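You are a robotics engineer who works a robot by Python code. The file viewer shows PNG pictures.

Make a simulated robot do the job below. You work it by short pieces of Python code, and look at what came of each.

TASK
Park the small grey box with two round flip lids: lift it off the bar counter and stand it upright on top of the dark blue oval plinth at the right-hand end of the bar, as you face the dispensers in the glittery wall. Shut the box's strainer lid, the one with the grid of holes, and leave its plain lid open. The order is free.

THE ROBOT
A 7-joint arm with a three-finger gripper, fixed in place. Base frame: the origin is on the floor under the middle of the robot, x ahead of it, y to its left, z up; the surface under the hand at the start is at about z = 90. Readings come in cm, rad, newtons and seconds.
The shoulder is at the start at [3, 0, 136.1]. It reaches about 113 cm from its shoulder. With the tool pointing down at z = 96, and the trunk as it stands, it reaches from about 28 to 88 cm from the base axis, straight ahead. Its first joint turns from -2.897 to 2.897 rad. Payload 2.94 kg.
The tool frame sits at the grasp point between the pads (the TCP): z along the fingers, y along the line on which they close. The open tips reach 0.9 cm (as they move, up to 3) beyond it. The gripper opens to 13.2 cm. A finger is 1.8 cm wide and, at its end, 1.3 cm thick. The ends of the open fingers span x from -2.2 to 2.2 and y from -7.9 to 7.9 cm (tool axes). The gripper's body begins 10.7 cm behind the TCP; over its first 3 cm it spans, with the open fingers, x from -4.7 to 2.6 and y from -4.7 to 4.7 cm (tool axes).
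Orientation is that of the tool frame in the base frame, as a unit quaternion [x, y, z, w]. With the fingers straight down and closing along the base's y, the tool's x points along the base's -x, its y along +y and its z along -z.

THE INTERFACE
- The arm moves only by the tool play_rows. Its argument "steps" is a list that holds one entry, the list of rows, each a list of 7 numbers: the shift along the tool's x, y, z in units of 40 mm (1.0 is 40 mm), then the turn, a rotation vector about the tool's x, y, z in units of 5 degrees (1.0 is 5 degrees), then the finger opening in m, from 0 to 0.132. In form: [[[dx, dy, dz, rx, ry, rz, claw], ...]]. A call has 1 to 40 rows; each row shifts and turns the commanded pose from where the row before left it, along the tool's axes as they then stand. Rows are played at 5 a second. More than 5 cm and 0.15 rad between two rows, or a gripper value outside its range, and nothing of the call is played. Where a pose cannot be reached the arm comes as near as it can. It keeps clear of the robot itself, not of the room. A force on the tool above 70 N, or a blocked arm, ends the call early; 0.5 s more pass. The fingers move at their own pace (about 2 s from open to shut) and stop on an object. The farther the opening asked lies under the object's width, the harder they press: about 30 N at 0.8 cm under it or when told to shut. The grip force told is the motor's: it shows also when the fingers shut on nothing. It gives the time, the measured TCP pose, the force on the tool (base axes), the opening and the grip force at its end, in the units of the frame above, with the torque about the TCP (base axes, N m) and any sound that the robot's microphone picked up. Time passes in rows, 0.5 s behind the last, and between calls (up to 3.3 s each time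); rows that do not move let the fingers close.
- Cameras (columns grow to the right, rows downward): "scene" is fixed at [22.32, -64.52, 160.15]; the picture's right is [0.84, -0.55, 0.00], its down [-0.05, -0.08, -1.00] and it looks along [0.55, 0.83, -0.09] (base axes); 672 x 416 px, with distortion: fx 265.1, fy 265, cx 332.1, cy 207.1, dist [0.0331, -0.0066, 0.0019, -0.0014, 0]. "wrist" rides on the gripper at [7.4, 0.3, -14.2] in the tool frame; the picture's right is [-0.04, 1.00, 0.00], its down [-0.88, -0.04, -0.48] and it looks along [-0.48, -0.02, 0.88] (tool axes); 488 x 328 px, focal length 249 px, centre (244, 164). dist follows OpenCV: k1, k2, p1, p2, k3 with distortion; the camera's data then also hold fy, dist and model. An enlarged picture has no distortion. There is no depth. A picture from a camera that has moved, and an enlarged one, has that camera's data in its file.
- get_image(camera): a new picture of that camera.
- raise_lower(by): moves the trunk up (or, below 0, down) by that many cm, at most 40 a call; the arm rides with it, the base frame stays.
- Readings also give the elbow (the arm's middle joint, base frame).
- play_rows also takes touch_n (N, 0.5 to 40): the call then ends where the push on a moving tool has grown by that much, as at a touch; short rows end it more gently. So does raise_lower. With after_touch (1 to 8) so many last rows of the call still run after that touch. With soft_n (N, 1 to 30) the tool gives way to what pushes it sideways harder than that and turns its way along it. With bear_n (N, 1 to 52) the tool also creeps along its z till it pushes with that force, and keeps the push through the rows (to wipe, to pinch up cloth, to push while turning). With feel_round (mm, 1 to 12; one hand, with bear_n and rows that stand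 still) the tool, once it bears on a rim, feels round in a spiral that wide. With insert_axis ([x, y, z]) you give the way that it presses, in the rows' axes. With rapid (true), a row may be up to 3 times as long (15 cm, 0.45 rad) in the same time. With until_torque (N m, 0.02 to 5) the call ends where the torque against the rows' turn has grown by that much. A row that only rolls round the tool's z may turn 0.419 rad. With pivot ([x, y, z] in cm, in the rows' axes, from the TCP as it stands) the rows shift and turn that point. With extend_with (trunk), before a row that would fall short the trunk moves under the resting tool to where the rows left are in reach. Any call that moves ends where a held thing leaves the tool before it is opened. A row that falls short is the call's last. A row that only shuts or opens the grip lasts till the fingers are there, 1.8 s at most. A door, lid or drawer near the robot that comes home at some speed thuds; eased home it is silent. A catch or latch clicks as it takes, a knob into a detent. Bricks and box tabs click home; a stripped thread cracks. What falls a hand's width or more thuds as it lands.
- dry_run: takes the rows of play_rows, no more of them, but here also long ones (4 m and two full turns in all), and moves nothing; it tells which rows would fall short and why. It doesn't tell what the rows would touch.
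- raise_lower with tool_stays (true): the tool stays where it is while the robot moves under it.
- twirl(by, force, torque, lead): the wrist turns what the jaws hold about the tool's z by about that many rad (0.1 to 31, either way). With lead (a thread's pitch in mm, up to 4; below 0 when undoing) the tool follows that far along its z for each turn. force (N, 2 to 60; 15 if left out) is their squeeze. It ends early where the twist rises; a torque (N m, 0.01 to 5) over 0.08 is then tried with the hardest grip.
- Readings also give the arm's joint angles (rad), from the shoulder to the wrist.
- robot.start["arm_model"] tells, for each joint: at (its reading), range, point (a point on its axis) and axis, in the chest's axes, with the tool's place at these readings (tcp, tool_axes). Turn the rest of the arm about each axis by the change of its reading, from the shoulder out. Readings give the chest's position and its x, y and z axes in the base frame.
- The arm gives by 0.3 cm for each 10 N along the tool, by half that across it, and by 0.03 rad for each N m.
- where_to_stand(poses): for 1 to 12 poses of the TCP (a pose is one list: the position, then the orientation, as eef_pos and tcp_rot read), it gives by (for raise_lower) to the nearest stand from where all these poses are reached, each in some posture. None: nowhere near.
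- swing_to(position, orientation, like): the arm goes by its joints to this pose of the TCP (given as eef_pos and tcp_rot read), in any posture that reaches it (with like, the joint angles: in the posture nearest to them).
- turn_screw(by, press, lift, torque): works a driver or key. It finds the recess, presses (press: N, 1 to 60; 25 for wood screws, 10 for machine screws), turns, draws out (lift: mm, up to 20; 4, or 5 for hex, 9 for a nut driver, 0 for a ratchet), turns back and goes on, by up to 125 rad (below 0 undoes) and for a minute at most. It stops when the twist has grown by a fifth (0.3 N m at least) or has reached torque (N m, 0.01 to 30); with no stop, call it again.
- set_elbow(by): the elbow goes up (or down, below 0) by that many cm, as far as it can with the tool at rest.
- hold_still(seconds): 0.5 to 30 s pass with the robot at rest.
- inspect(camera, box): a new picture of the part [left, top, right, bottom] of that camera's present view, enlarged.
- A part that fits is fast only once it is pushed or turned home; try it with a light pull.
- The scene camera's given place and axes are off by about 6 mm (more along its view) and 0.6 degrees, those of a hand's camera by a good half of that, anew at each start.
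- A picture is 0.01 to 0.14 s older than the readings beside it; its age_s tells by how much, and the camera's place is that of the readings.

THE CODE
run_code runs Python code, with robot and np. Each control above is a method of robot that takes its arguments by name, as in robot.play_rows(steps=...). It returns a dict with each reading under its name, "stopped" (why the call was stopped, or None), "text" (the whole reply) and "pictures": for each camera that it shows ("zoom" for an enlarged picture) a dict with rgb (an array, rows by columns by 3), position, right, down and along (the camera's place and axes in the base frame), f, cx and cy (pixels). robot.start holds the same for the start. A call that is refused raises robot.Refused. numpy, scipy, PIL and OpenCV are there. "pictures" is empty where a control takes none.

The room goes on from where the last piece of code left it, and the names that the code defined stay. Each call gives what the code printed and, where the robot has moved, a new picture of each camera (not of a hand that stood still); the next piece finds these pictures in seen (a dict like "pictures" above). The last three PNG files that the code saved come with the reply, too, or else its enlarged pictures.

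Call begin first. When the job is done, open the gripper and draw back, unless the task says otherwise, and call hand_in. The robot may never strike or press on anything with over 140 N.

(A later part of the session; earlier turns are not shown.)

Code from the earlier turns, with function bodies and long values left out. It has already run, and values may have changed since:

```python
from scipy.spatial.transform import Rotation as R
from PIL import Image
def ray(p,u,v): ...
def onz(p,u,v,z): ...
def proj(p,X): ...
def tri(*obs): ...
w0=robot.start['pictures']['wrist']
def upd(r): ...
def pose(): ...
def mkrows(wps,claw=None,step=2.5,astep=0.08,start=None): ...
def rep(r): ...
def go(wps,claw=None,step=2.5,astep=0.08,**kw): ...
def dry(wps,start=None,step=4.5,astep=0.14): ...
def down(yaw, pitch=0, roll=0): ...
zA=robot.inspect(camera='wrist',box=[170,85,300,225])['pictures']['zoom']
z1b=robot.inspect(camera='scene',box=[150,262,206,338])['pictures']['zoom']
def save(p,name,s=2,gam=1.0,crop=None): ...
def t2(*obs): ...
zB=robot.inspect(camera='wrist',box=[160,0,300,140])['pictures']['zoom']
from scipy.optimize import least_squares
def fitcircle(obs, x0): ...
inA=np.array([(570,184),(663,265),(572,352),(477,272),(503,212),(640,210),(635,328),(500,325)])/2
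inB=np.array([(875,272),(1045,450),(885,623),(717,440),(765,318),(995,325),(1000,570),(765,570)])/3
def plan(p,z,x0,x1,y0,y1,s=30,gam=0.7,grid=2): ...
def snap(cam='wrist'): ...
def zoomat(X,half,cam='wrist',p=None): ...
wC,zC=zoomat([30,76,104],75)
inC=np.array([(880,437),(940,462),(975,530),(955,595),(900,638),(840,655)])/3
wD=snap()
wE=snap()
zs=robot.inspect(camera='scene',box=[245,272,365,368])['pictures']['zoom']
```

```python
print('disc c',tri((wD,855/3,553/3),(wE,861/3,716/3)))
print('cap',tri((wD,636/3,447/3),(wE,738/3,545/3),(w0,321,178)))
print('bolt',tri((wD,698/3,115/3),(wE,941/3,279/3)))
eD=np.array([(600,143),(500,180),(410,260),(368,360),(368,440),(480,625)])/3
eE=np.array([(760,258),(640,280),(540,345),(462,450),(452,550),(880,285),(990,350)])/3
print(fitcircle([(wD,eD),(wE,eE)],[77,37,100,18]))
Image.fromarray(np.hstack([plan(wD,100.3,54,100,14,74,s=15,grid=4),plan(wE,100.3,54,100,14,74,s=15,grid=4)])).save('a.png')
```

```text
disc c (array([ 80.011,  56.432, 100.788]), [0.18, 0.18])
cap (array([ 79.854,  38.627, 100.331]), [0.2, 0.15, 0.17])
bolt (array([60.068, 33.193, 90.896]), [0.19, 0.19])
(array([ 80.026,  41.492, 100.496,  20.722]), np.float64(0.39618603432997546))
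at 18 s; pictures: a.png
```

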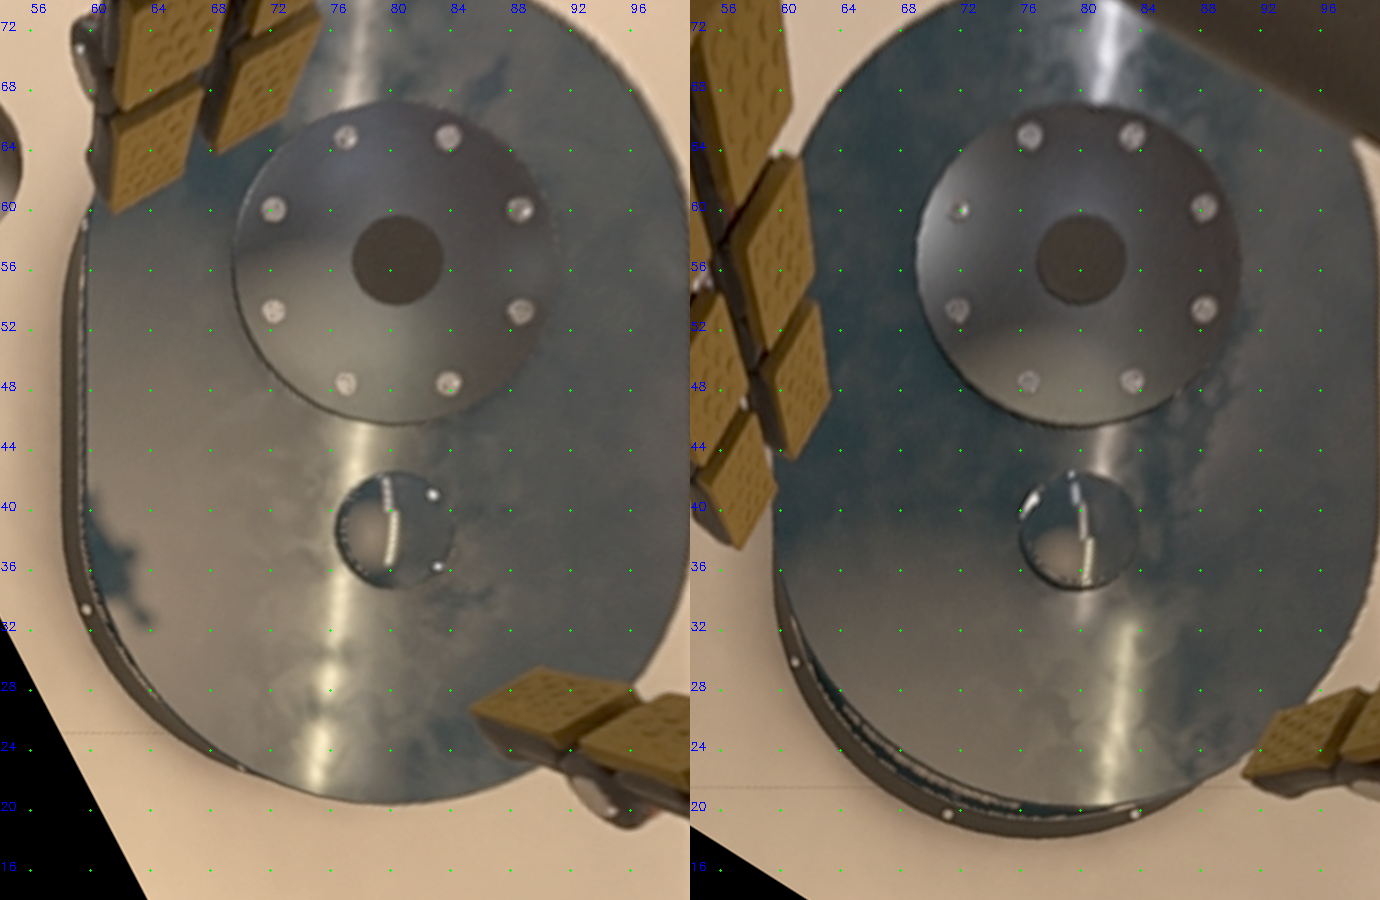

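```python
cal=[(z1b,725/2,607/2,[30.195,70.389,96.864]),(z1b,811/2,593/2,[33.358,69.93,96.806]),(z1b,729/2,740/2,[30.188,70.404,91.105]),(z1b,816/2,723/2,[33.373,69.84,91.2]),
(z1b,306,199,[26.68,77.63,103.8]),(zs,595/2,203/2,[80.011,56.432,100.788]),(zs,741/2,333/2,[79.854,38.627,100.5]),(zs,414/2,688/2,[60.068,33.193,91.1])]
def corr(p,x):
    q=dict(p); Rr=R.from_rotvec(x[:3])
    for k in('right','down','along'): q[k]=Rr.apply(p[k])
    q['position']=np.array(p['position'])+x[3:]; return q
def f(x):
    e=[]
    for p,u,v,X in cal:
        o,d=ray(corr(p,x),u,v); w=np.array(X)-o; e+=list((w-d*(w@d))/0.15)
    return e+list(x[:3]/0.012)+list(x[3:]/0.7)
s=least_squares(f,np.zeros(6)); XC=s.x; print(np.degrees(XC[:3]),XC[3:],s.fun[:-6].reshape(-1,3)*0.15)
z1c=corr(z1b,XC)
print('pin strainer',tri((zC,734/3,354/3),(z1c,739/2,409/2)))
print('pin plain',tri((zA,420/2,375/2),(z1c,799/2,326/2)))
print('grid centre',tri((zC,665/3,497/3),(z1c,802/2,228/2)))
# fit strainer lid's outer rim circle (3D)
def circ3(c,n,r,N=360):
    n=n/np.linalg.norm(n); a=np.cross(n,[0,0,1.]) if abs(n[2])<0.95 else np.cross(n,[1.,0,0]); a/=np.linalg.norm(a); b=np.cross(n,a); t=np.linspace(0,2*np.pi,N)
    return c+r*(np.outer(np.cos(t),a)+np.outer(np.sin(t),b))
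def nvec(az,el): return np.array([np.cos(el)*np.cos(az),np.cos(el)*np.sin(az),np.sin(el)])
def fit3(obs,x0):
    def f(x):
        C=circ3(x[:3],nvec(x[3],x[4]),x[5],3000); e=[]
        for p,pts in obs:
            uv=proj(p,C)
            for q in pts: e.append(np.min(np.linalg.norm(uv-q,axis=1)))
        return e
    s=least_squares(f,x0,diff_step=1e-3); return s.x,np.abs(s.fun).max()
o=[(zB,np.array([(600,98),(612,106),(560,215),(515,340),(483,460),(470,560)])/3),
   (zC,np.array([(850,422),(885,480),(872,560),(820,635),(740,695),(660,720),(610,708)])/3),
   (zA,np.array([(432,183),(400,270),(365,355),(340,410)])/2),
   (z1c,np.array([(760,122),(715,150),(685,200),(678,260),(695,310),(730,327)])/2)]
x,e=fit3(o,[32.5,72,111,np.radians(-43),0,4.4]); print(x,np.degrees(x[3:5]),e)
```

```text
[-0.811 -0.458  0.414] [ 0.567  0.145 -0.236] [[-0.033  0.003  0.001]
 [-0.017 -0.005 -0.013]
 [ 0.019  0.026  0.054]
 [ 0.012  0.037  0.073]
 [-0.063 -0.041 -0.108]
 [ 0.006 -0.032 -0.058]
 [-0.113  0.022 -0.07 ]
 [ 0.214 -0.004  0.109]]
pin strainer (array([ 31.105,  71.216, 104.913]), [0.02, 0.02])
pin plain (array([ 34.102,  79.471, 104.862]), [0.04, 0.04])
grid centre (array([ 33.587,  71.032, 112.315]), [0.07, 0.07])
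[ 31.876  72.593 112.258  -0.753   0.04    4.206] [-43.157   2.285] 3.1228999650450233
at 18 s; pictures: none, as the robot has not moved
```

```python
CUP=np.array([26.68,77.63,103.8])
az=np.radians(-43.5); U=np.array([np.cos(az),np.sin(az),0]); V=np.array([-np.sin(az),np.cos(az),0]); Z=np.array([0,0,1.])
H=CUP+7.55*U; H[2]=104.9; print(H)
Qp=down(46.5)
P0=H+7*U+Z*22
dry([((55,45,130),Qp),(P0,Qp)])
r=go([((55,45,130),Qp),(P0,Qp)],claw=0.0)
r=upd(robot.hold_still(seconds=1.0)); rep(r)
w=snap(); save(w,'a.png',3,0.7)
p,z=zoomat(P0+[0,0,-2],45,'scene'); save(z,'b.png',2,0.7); zsP=z
```

```text
[ 32.157  72.433 104.9  ]
every row is in reach
t 23.3 pos [37.06, 67.1, 126.46] rot [-0.394, 0.919, -0.004, -0.001] F [0.2, -0.3, -0.6] T [-0.03, 0.01, 0.03] w 0.0 g 24.6 stop None
   j [-1.103, 0.716, 0.14, 1.075, -0.003, 1.208, 0.293] elbow [18.57, 30.54, 164.57] trunk [-42.5, 11.5] []
t 24.3 pos [37.05, 67.12, 126.42] rot [-0.394, 0.919, -0.003, -0.001] F [-0.6, 0.3, 0.1] T [0.0, -0.01, 0.0] w 0.0 g 24.4 stop None
   j [-1.103, 0.717, 0.14, 1.075, -0.003, 1.208, 0.293] elbow [18.59, 30.47, 164.43] trunk [-42.5, 11.5] []
at 24 s; pictures: scene, wrist, a.png, b.png
```

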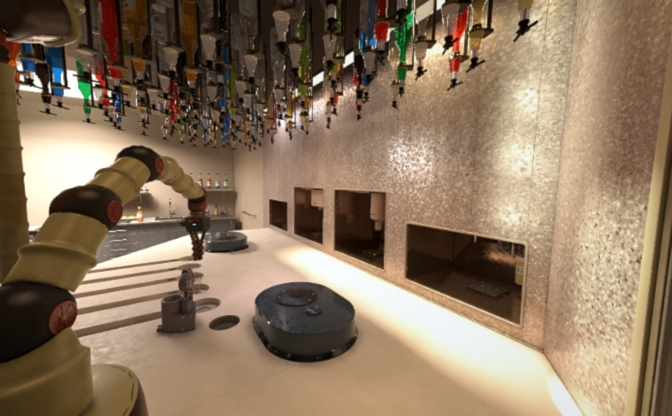

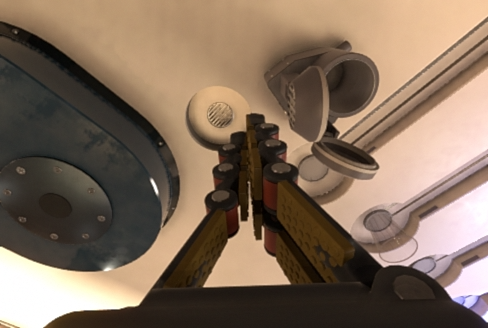

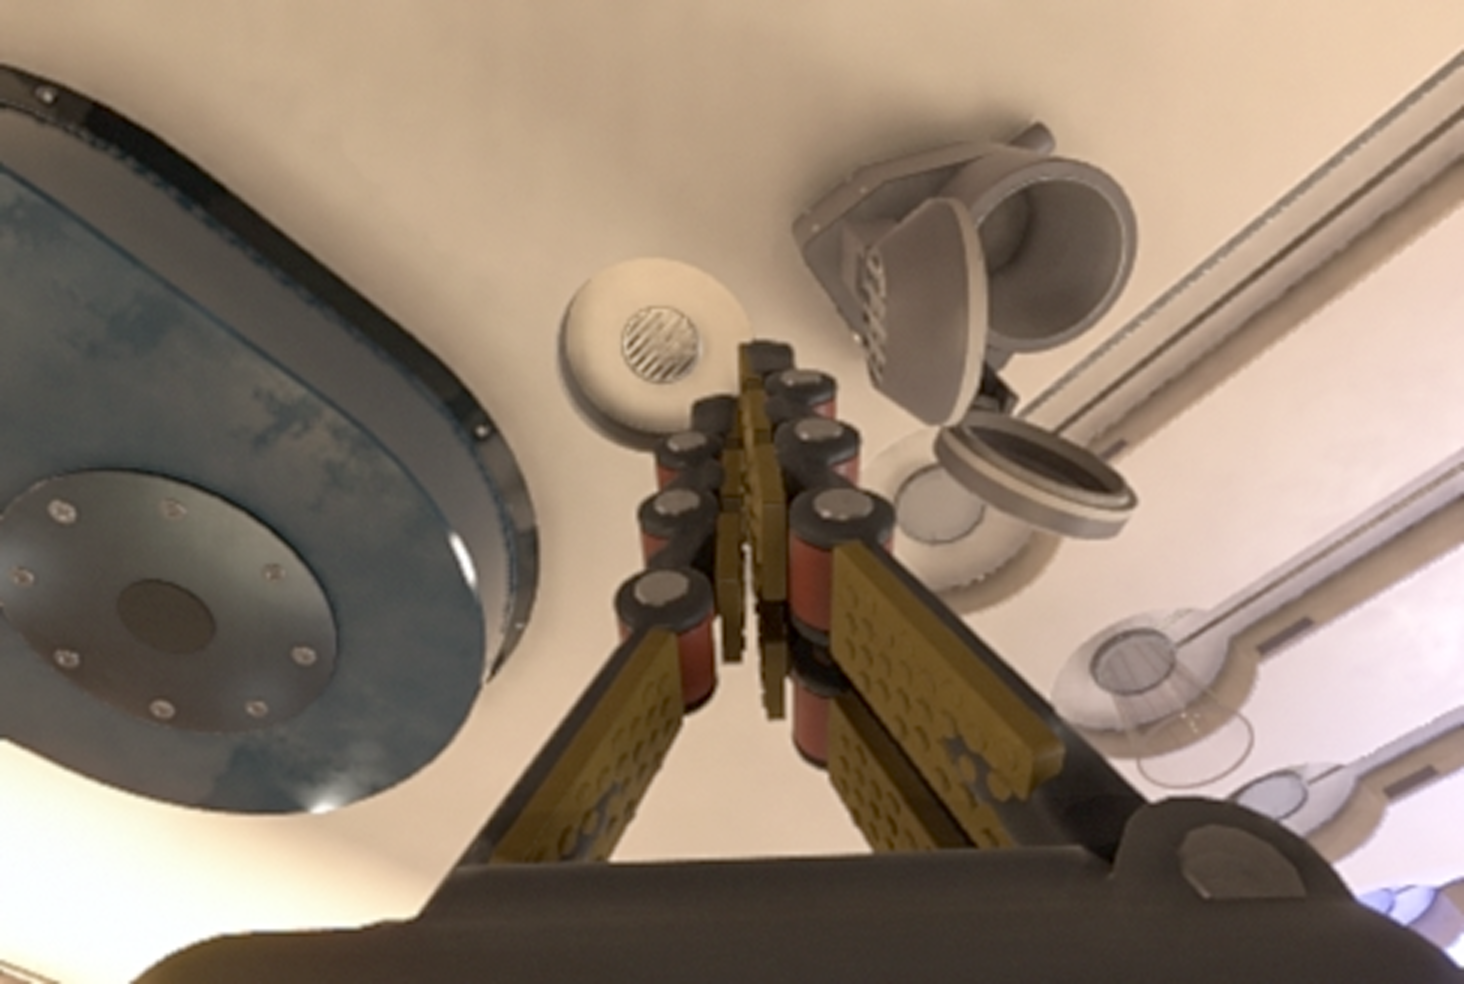

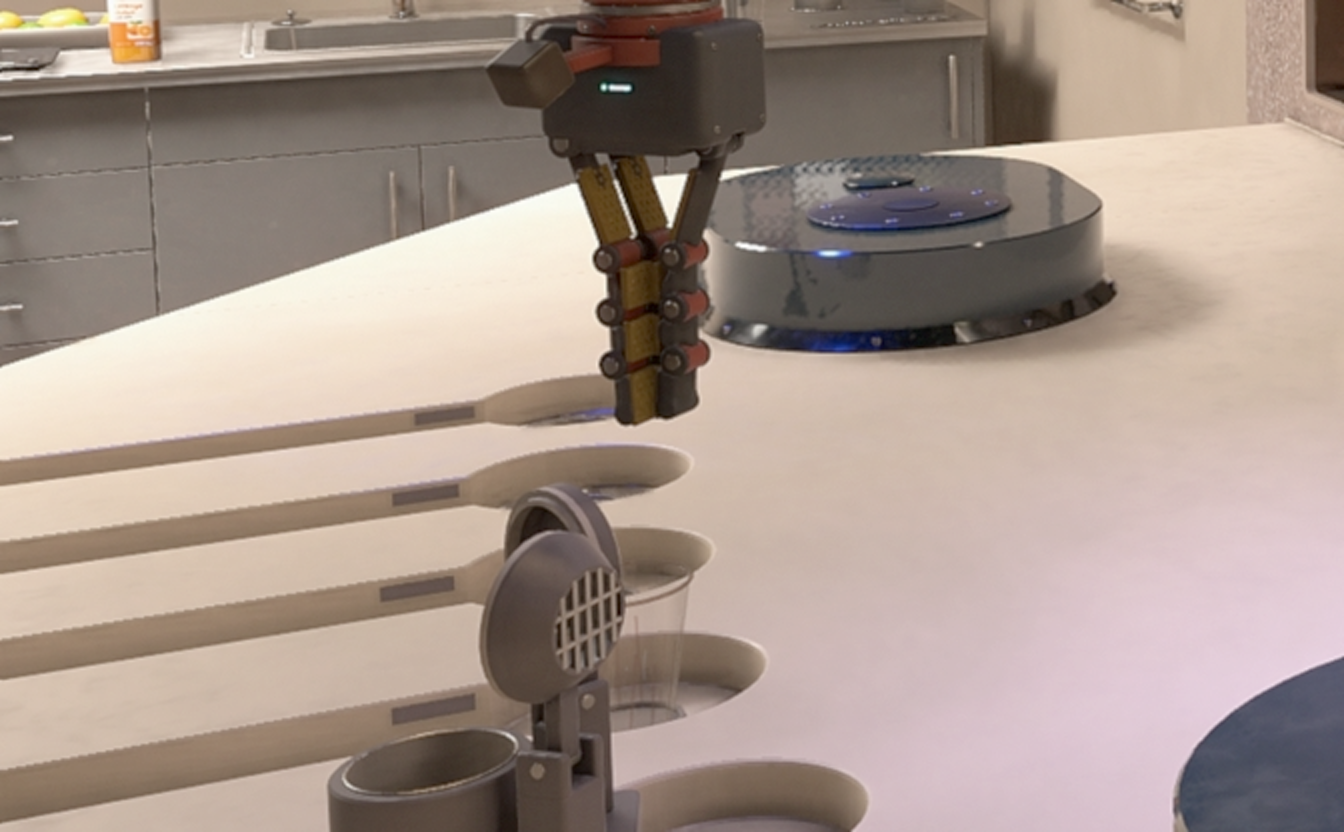

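```python
p,q=pose()
def intool(w,u,v,x):
    o,d=ray(w,u,v); o=q.inv().apply(o-p); d=q.inv().apply(d); return o+d*(x-o[0])/d[0]
print(intool(w,745/3,343/3,2.2),intool(w,793/3,345/3,2.2),intool(w,837/3,385/3,2.2),intool(w,695/3,400/3,0.9))
print('scene tip',proj(corr(zsP,XC),p+q.apply([2.2,0,2.8]))*2, proj(corr(zsP,XC),p+q.apply([0,-1.3,2.8]))*2)
print('grid',tri((zC,665/3,497/3),(z1c,802/2,228/2),(w,872/3,315/3)))
P1=H+5*U+Z*(8.0+2.8)
r=go([(H+5.5*U+Z*17,Qp),(P1,Qp)],step=1.5,touch_n=4)
w=snap(); save(w,'a.png',3,0.7)
zs2=robot.inspect(camera='scene',box=[135,245,235,340])['pictures']['zoom']; save(zs2,'b.png',2,0.7)
```

```text
[2.2   0.466 2.481] [2.2   1.535 2.186] [ 2.2    2.19  -0.438] [ 0.9   -0.756  2.399]
scene tip [[636.521 422.154]] [[690.652 411.053]]
grid (array([ 33.555,  71.113, 112.267]), [0.06, 0.11, 0.06])
t 29.2 pos [35.87, 69.32, 115.66] rot [-0.394, 0.919, 0.0, 0.002] F [0.7, 0.2, -0.2] T [-0.02, -0.01, -0.05] w 0.0 g 24.7 stop None
   j [-1.129, 0.819, 0.201, 1.056, -0.003, 1.056, 0.321] elbow [19.32, 33.97, 159.17] trunk [-42.5, 11.5] []
at 29 s; pictures: scene, wrist, a.png, b.png
```

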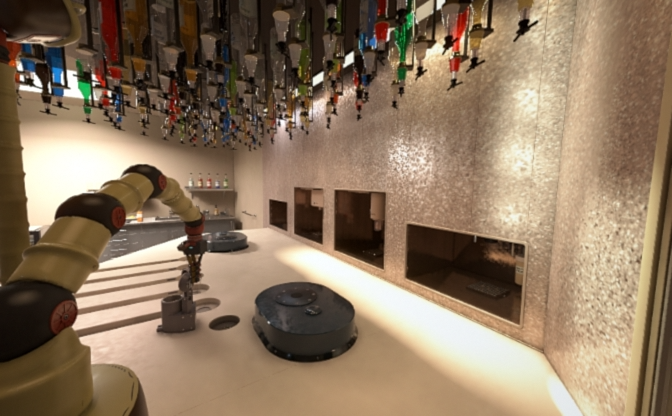

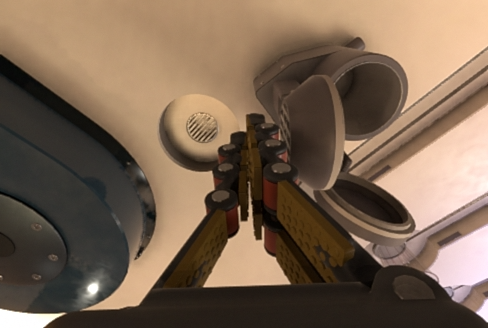

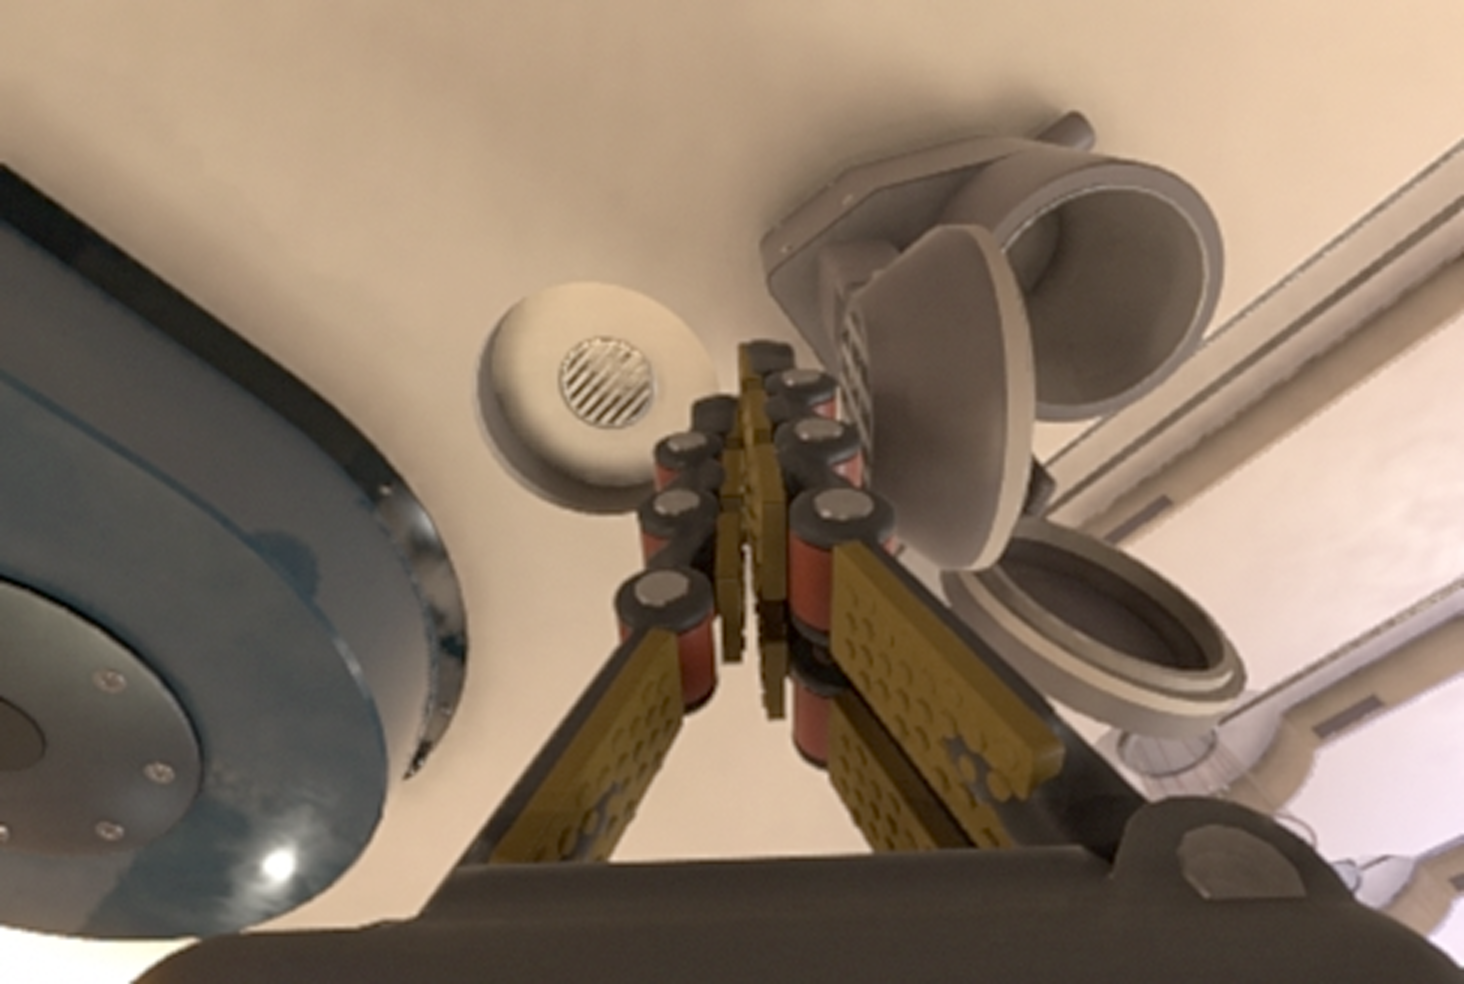

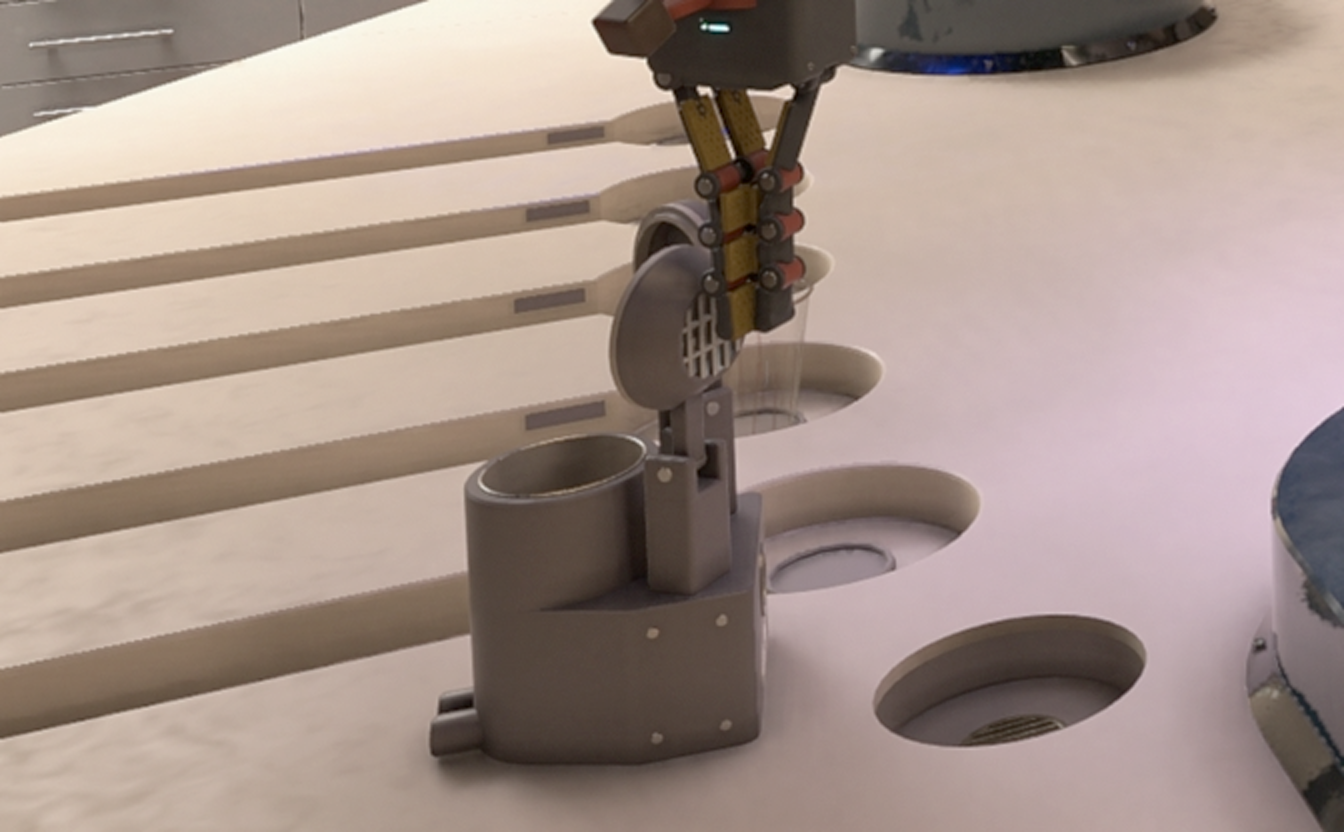

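```python
def arc(th,s=7.7,t=2.0):
    a=np.radians(th)
    return H+(t*np.cos(a)-s*np.sin(a)+1.3)*U+(s*np.cos(a)+t*np.sin(a)+2.5)*Z
def look(box=[135,245,235,340]):
    global w,zs2
    w=snap(); save(w,'a.png',2,0.7)
    zs2=robot.inspect(camera='scene',box=box)['pictures']['zoom']; save(zs2,'b.png',2,0.7)
r=go([(arc(t),Qp) for t in range(0,26,5)],step=0.35,touch_n=5)
look()
```

```text
t 32.6 pos [32.23, 72.42, 115.23] rot [-0.396, 0.918, 0.0, 0.0] F [0.2, -0.3, -0.3] T [0.01, -0.04, 0.01] w 0.0 g 25.0 stop None
   j [-1.189, 0.866, 0.183, 1.004, 0.0, 1.082, 0.372] elbow [17.55, 35.86, 157.96] trunk [-42.5, 11.5] []
at 33 s; pictures: scene, wrist, a.png, b.png
```

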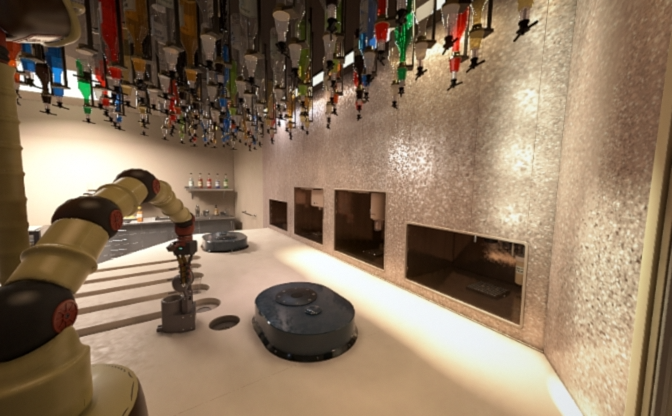

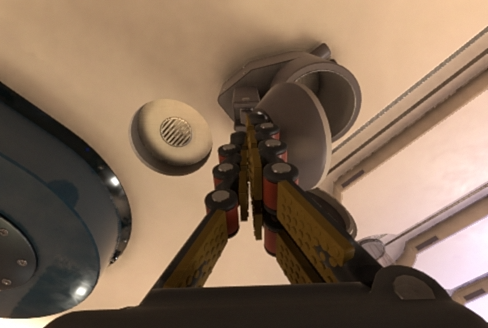

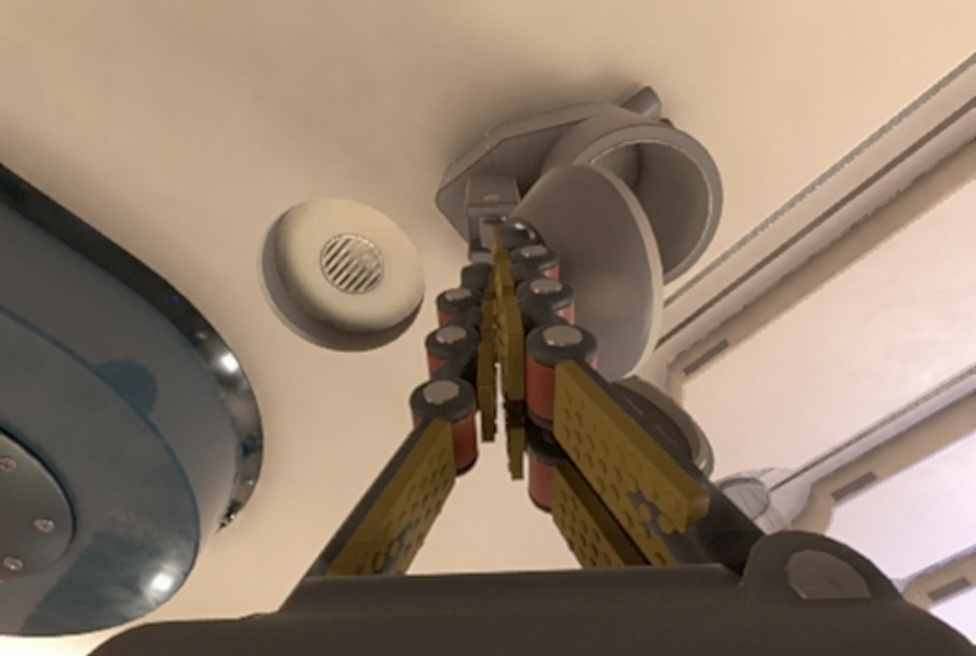

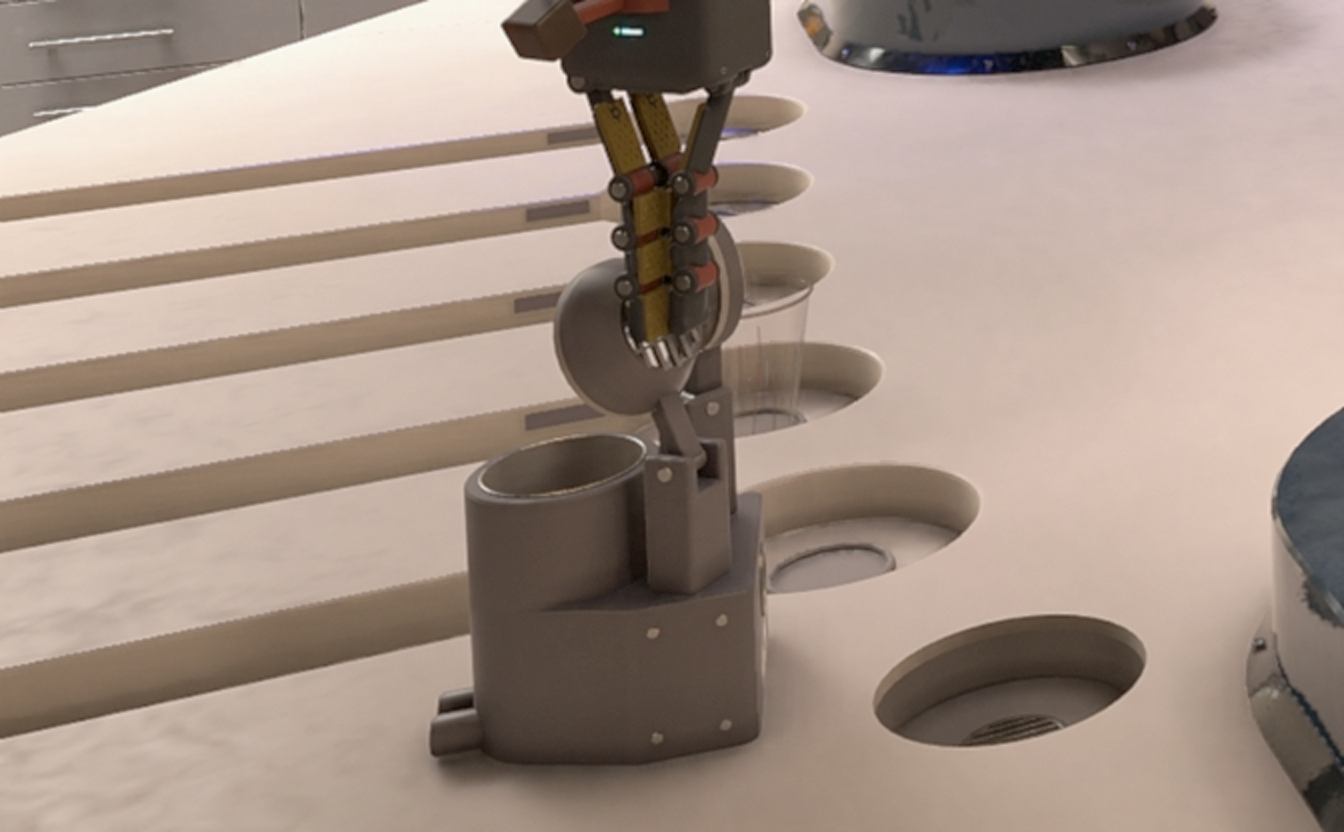

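```python
r=go([(arc(t,s=7.9),Qp) for t in range(30,76,5)],step=0.4,touch_n=5)
look()
```

```text
t 37.2 pos [27.8, 76.56, 111.33] rot [-0.396, 0.918, 0.0, 0.0] F [0.7, 0.5, 0.0] T [0.02, 0.01, -0.04] w 0.0 g 25.1 stop None
   j [-1.258, 0.984, 0.161, 0.895, 0.0, 1.093, 0.442] elbow [15.62, 38.79, 153.73] trunk [-42.5, 11.5] []
at 37 s; pictures: scene, wrist, a.png, b.png
```

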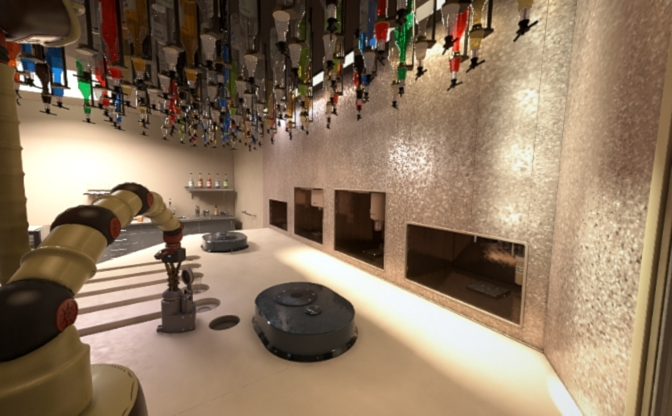

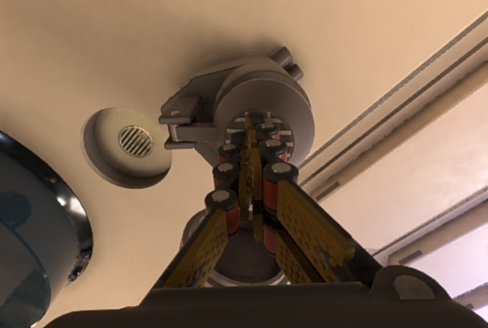

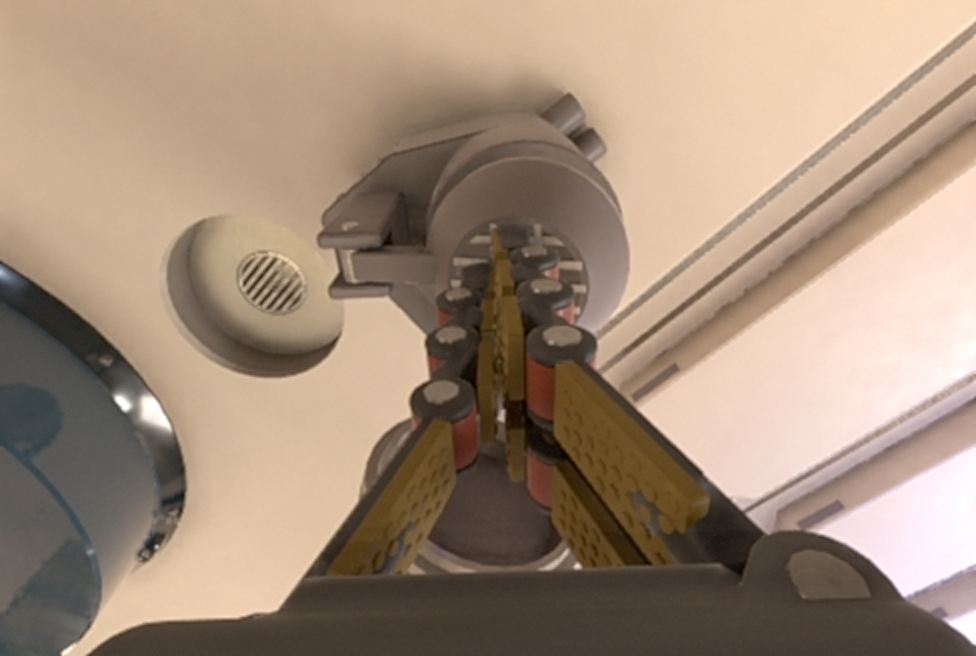

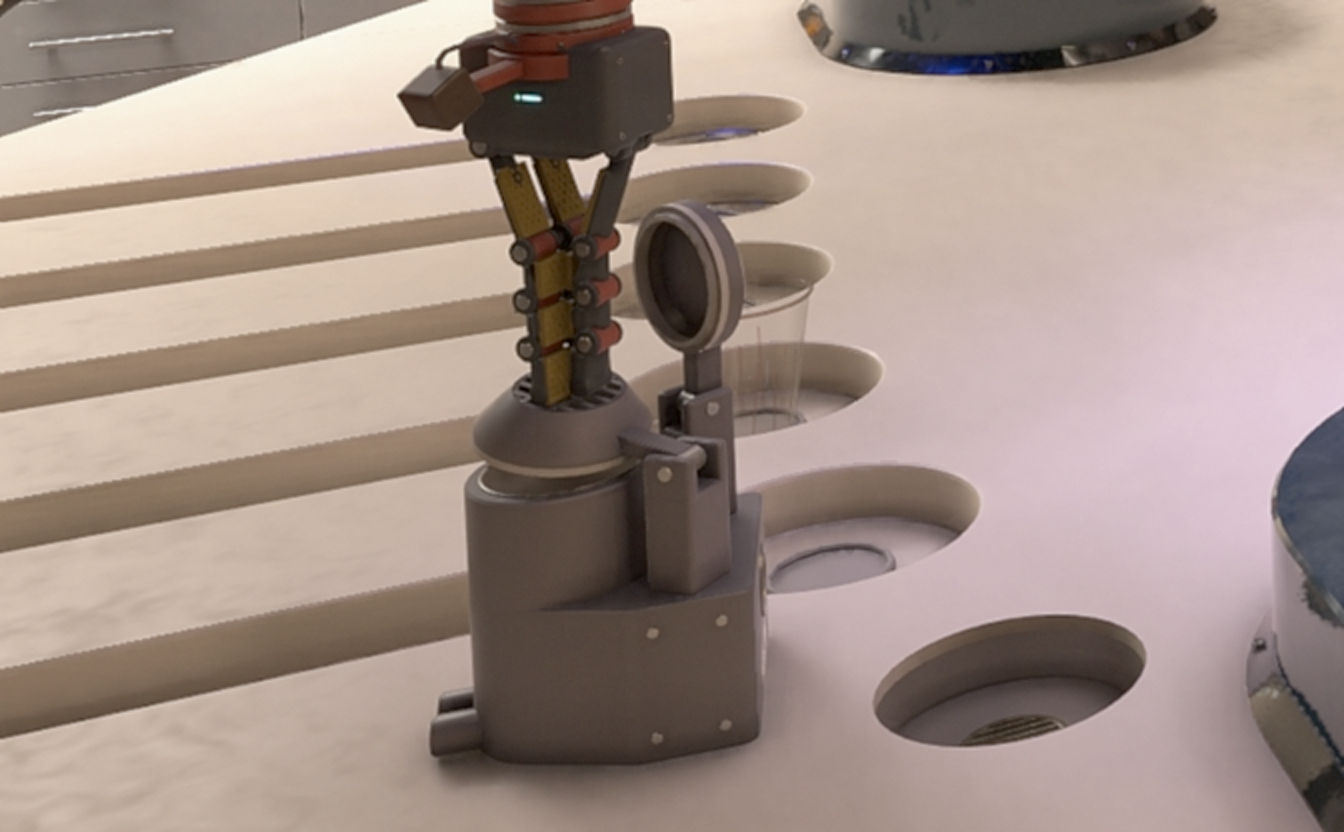

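```python
r=go([(arc(82,s=7.9),Qp),(arc(90,s=7.9),Qp),(arc(90,s=7.9)-Z*1.0,Qp)],step=0.15,touch_n=6)
print(r['text'])
look([150,262,206,338])
```

```text
t 40.1 pos [27.37, 76.88, 110.22] rot [-0.393, 0.919, 0.0, -0.001] F [0.8, -0.2, 1.8] T [-0.01, 0.0, 0.04] w 0.0 g 25.1 stop stopped in row 12: the force on the tool changed by as much as was asked; the commanded pose now lies on the row's line, as far along as the tool got
   j [-1.264, 1.005, 0.162, 0.881, 0.002, 1.087, 0.456] elbow [15.58, 38.94, 152.72] trunk [-42.4, 11.6] []
time_s: 40.1
eef_pos: [27.37, 76.88, 110.22]
tcp_rot: [-0.393, 0.919, 0.0, -0.001]
contact_force: [0.8, -0.2, 1.8]
torque: [-0.01, 0.0, 0.04]
gripper_width: 0.0
grasp_force: 25.1
joint angles: [-1.264, 1.005, 0.162, 0.881, 0.002, 1.087, 0.456]
elbow: [15.58, 38.94, 152.72]
joints allow a turn about the tool's z of: [2.443, -3.316]
trunk travel left (down, up): [-42.4, 11.6]
chest position: [0.35, 0.95, 135.9]
chest axes: [[1.0, 0.0001, -0.0025], [-0.0001, 1.0, -0.007], [0.0025, 0.007, 1.0]]
stopped in row 12: the force on the tool changed by as much as was asked; the commanded pose now lies on the row's line, as far along as the tool got
at 40 s; pictures: scene, wrist, a.png, b.png
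```

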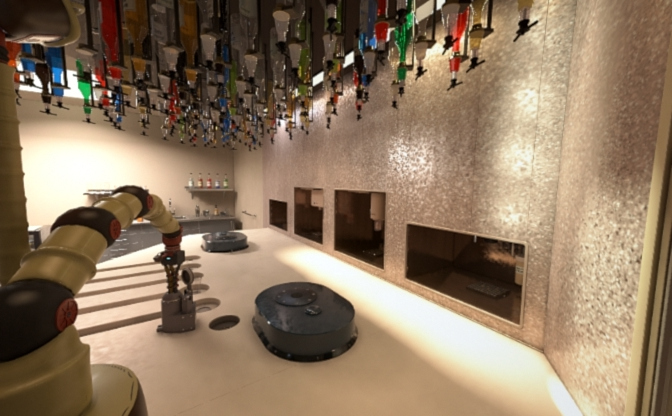

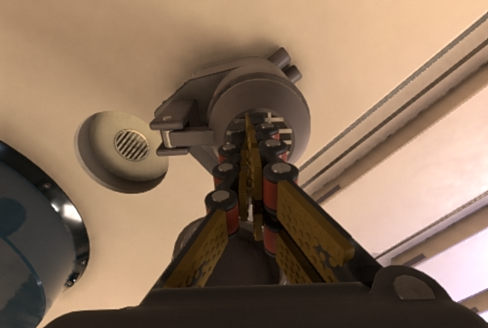

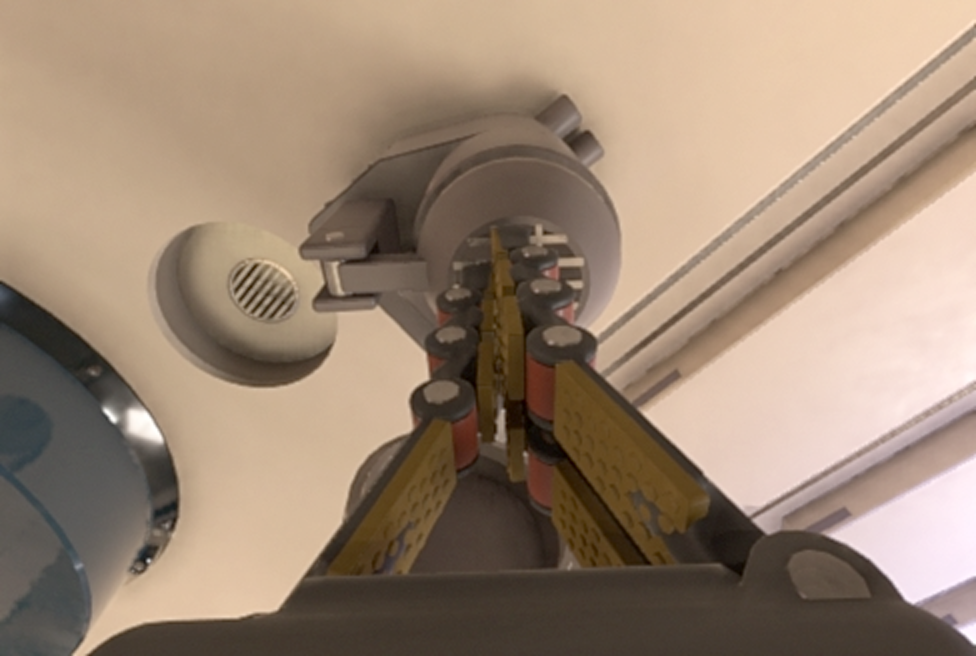

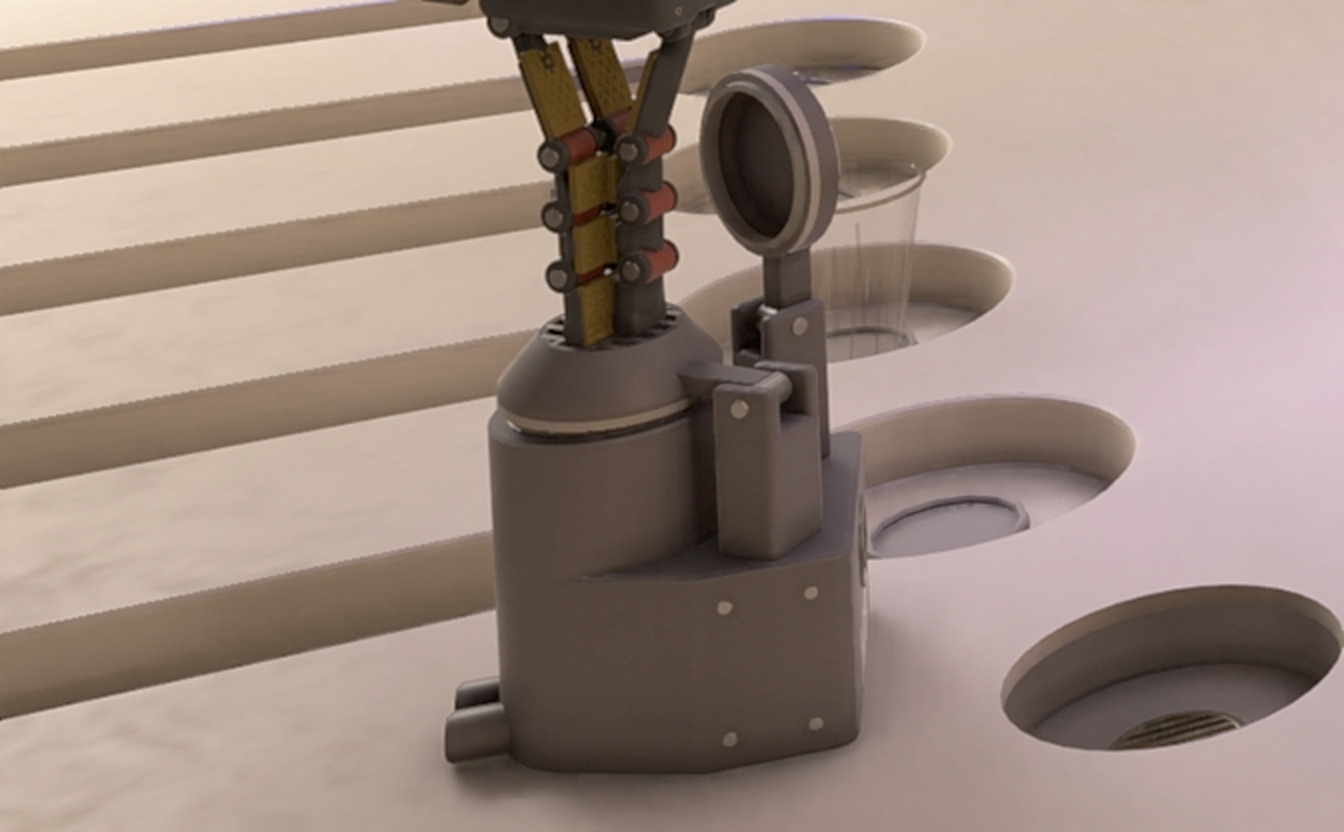

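```python
p,q=pose()
for i in range(4):
    r=upd(robot.play_rows(steps=[[[0,0,0.12/4,0,0,0,0.0],[0,0,0,0,0,0,0.0],[0,0,0,0,0,0,0.0]]]))
    print(r['eef_pos'],r['contact_force'],r['stopped'],[l for l in r['text'].split('\n') if 'sound' in l or 'click' in l])
    if r['contact_force'][2]>12: break
look([150,262,206,338])
```

```text
[27.37, 76.86, 110.2] [1.5, 1.0, 3.6] None []
[27.36, 76.86, 110.18] [1.0, 0.3, 5.5] None []
[27.4, 76.87, 110.22] [1.3, 0.1, 6.6] None []
[27.49, 76.78, 110.13] [-0.1, 0.7, 6.9] None []
at 43 s; pictures: scene, wrist, a.png, b.png
```

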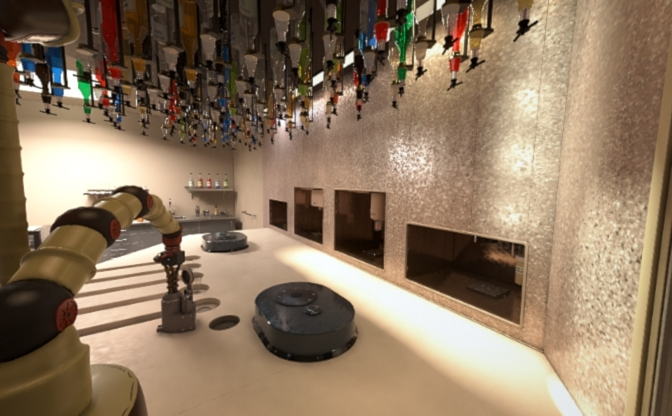

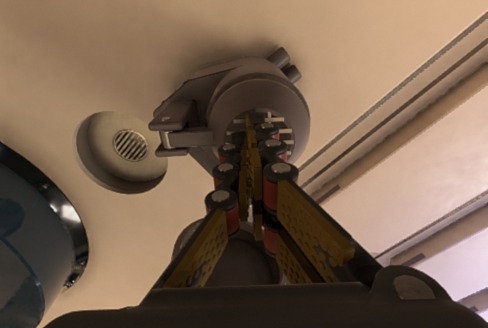

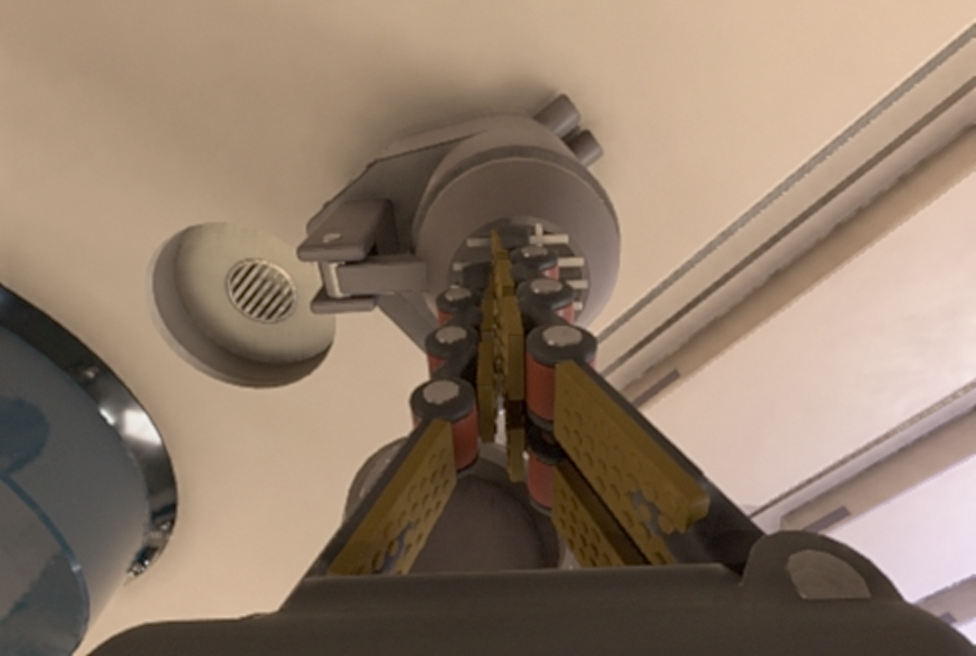

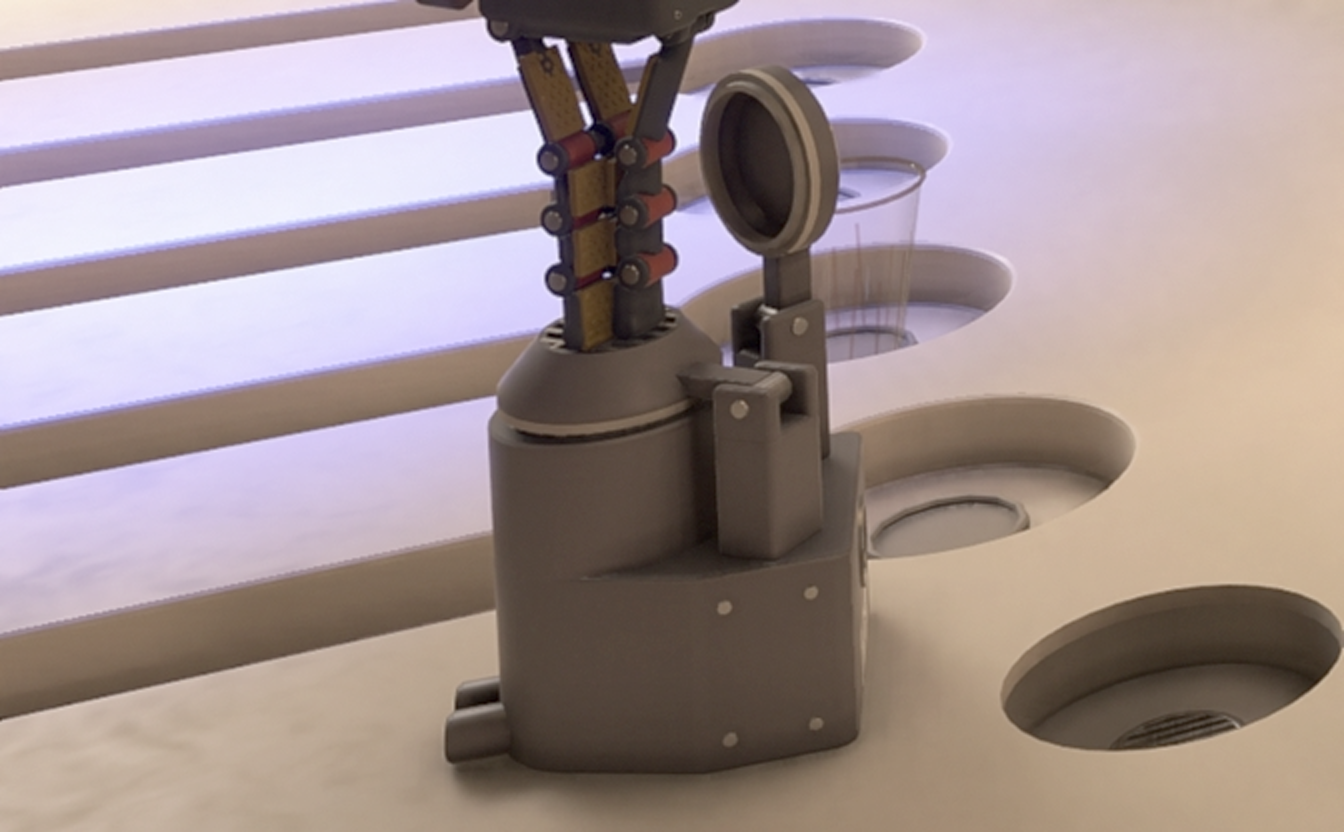

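```python
for i in range(4):
    r=upd(robot.play_rows(steps=[[[0,0,0.12/4,0,0,0,0.0],[0,0,0,0,0,0,0.0],[0,0,0,0,0,0,0.0]]]))
    print(r['eef_pos'],r['contact_force'],r['gripper_width'],r['stopped'],[l for l in r['text'].split('\n') if 'sound' in l or 'click' in l])
    if r['contact_force'][2]>11: break
zp=robot.inspect(camera='scene',box=[150,262,206,338])['pictures']['zoom']
p,q=pose()
r=go([(p+Z*2,Qp)],step=0.4)
r=go([(p+Z*6+[-2,-1,0],Qp)],step=1)
look([150,262,206,338])
c=(210,130,430,260)
save(np.hstack([zp['rgb'][c[1]:c[3],c[0]:c[2]],zs2['rgb'][c[1]:c[3],c[0]:c[2]]]),'c.png',3.3,0.6)
```

```text
[27.61, 76.91, 109.87] [-1.9, 0.5, 7.2] 0.0 None []
[27.36, 76.82, 109.82] [-2.6, 0.6, 7.3] 0.0 None []
[27.33, 76.95, 109.78] [-2.6, 1.1, 8.9] 0.0 None []
[27.33, 76.95, 109.78] [-2.9, 0.6, 9.8] 0.0 None []
t 47.1 pos [27.59, 76.91, 111.19] rot [-0.397, 0.918, -0.004, 0.001] F [0.7, 0.9, 0.6] T [-0.03, -0.01, 0.05] w 0.0 g 24.8 stop None
   j [-1.264, 0.997, 0.157, 0.88, -0.007, 1.103, 0.45] elbow [15.58, 38.99, 153.08] trunk [-42.4, 11.6] []
t 48.6 pos [25.17, 75.84, 115.89] rot [-0.394, 0.919, 0.001, -0.001] F [-0.6, 0.0, 0.4] T [-0.01, 0.0, 0.0] w 0.0 g 25.2 stop None
   j [-1.286, 0.892, 0.168, 0.956, 0.003, 1.119, 0.476] elbow [13.93, 37.63, 157.35] trunk [-42.4, 11.6] []
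at 49 s; pictures: scene, wrist, a.png, b.png, c.png
```

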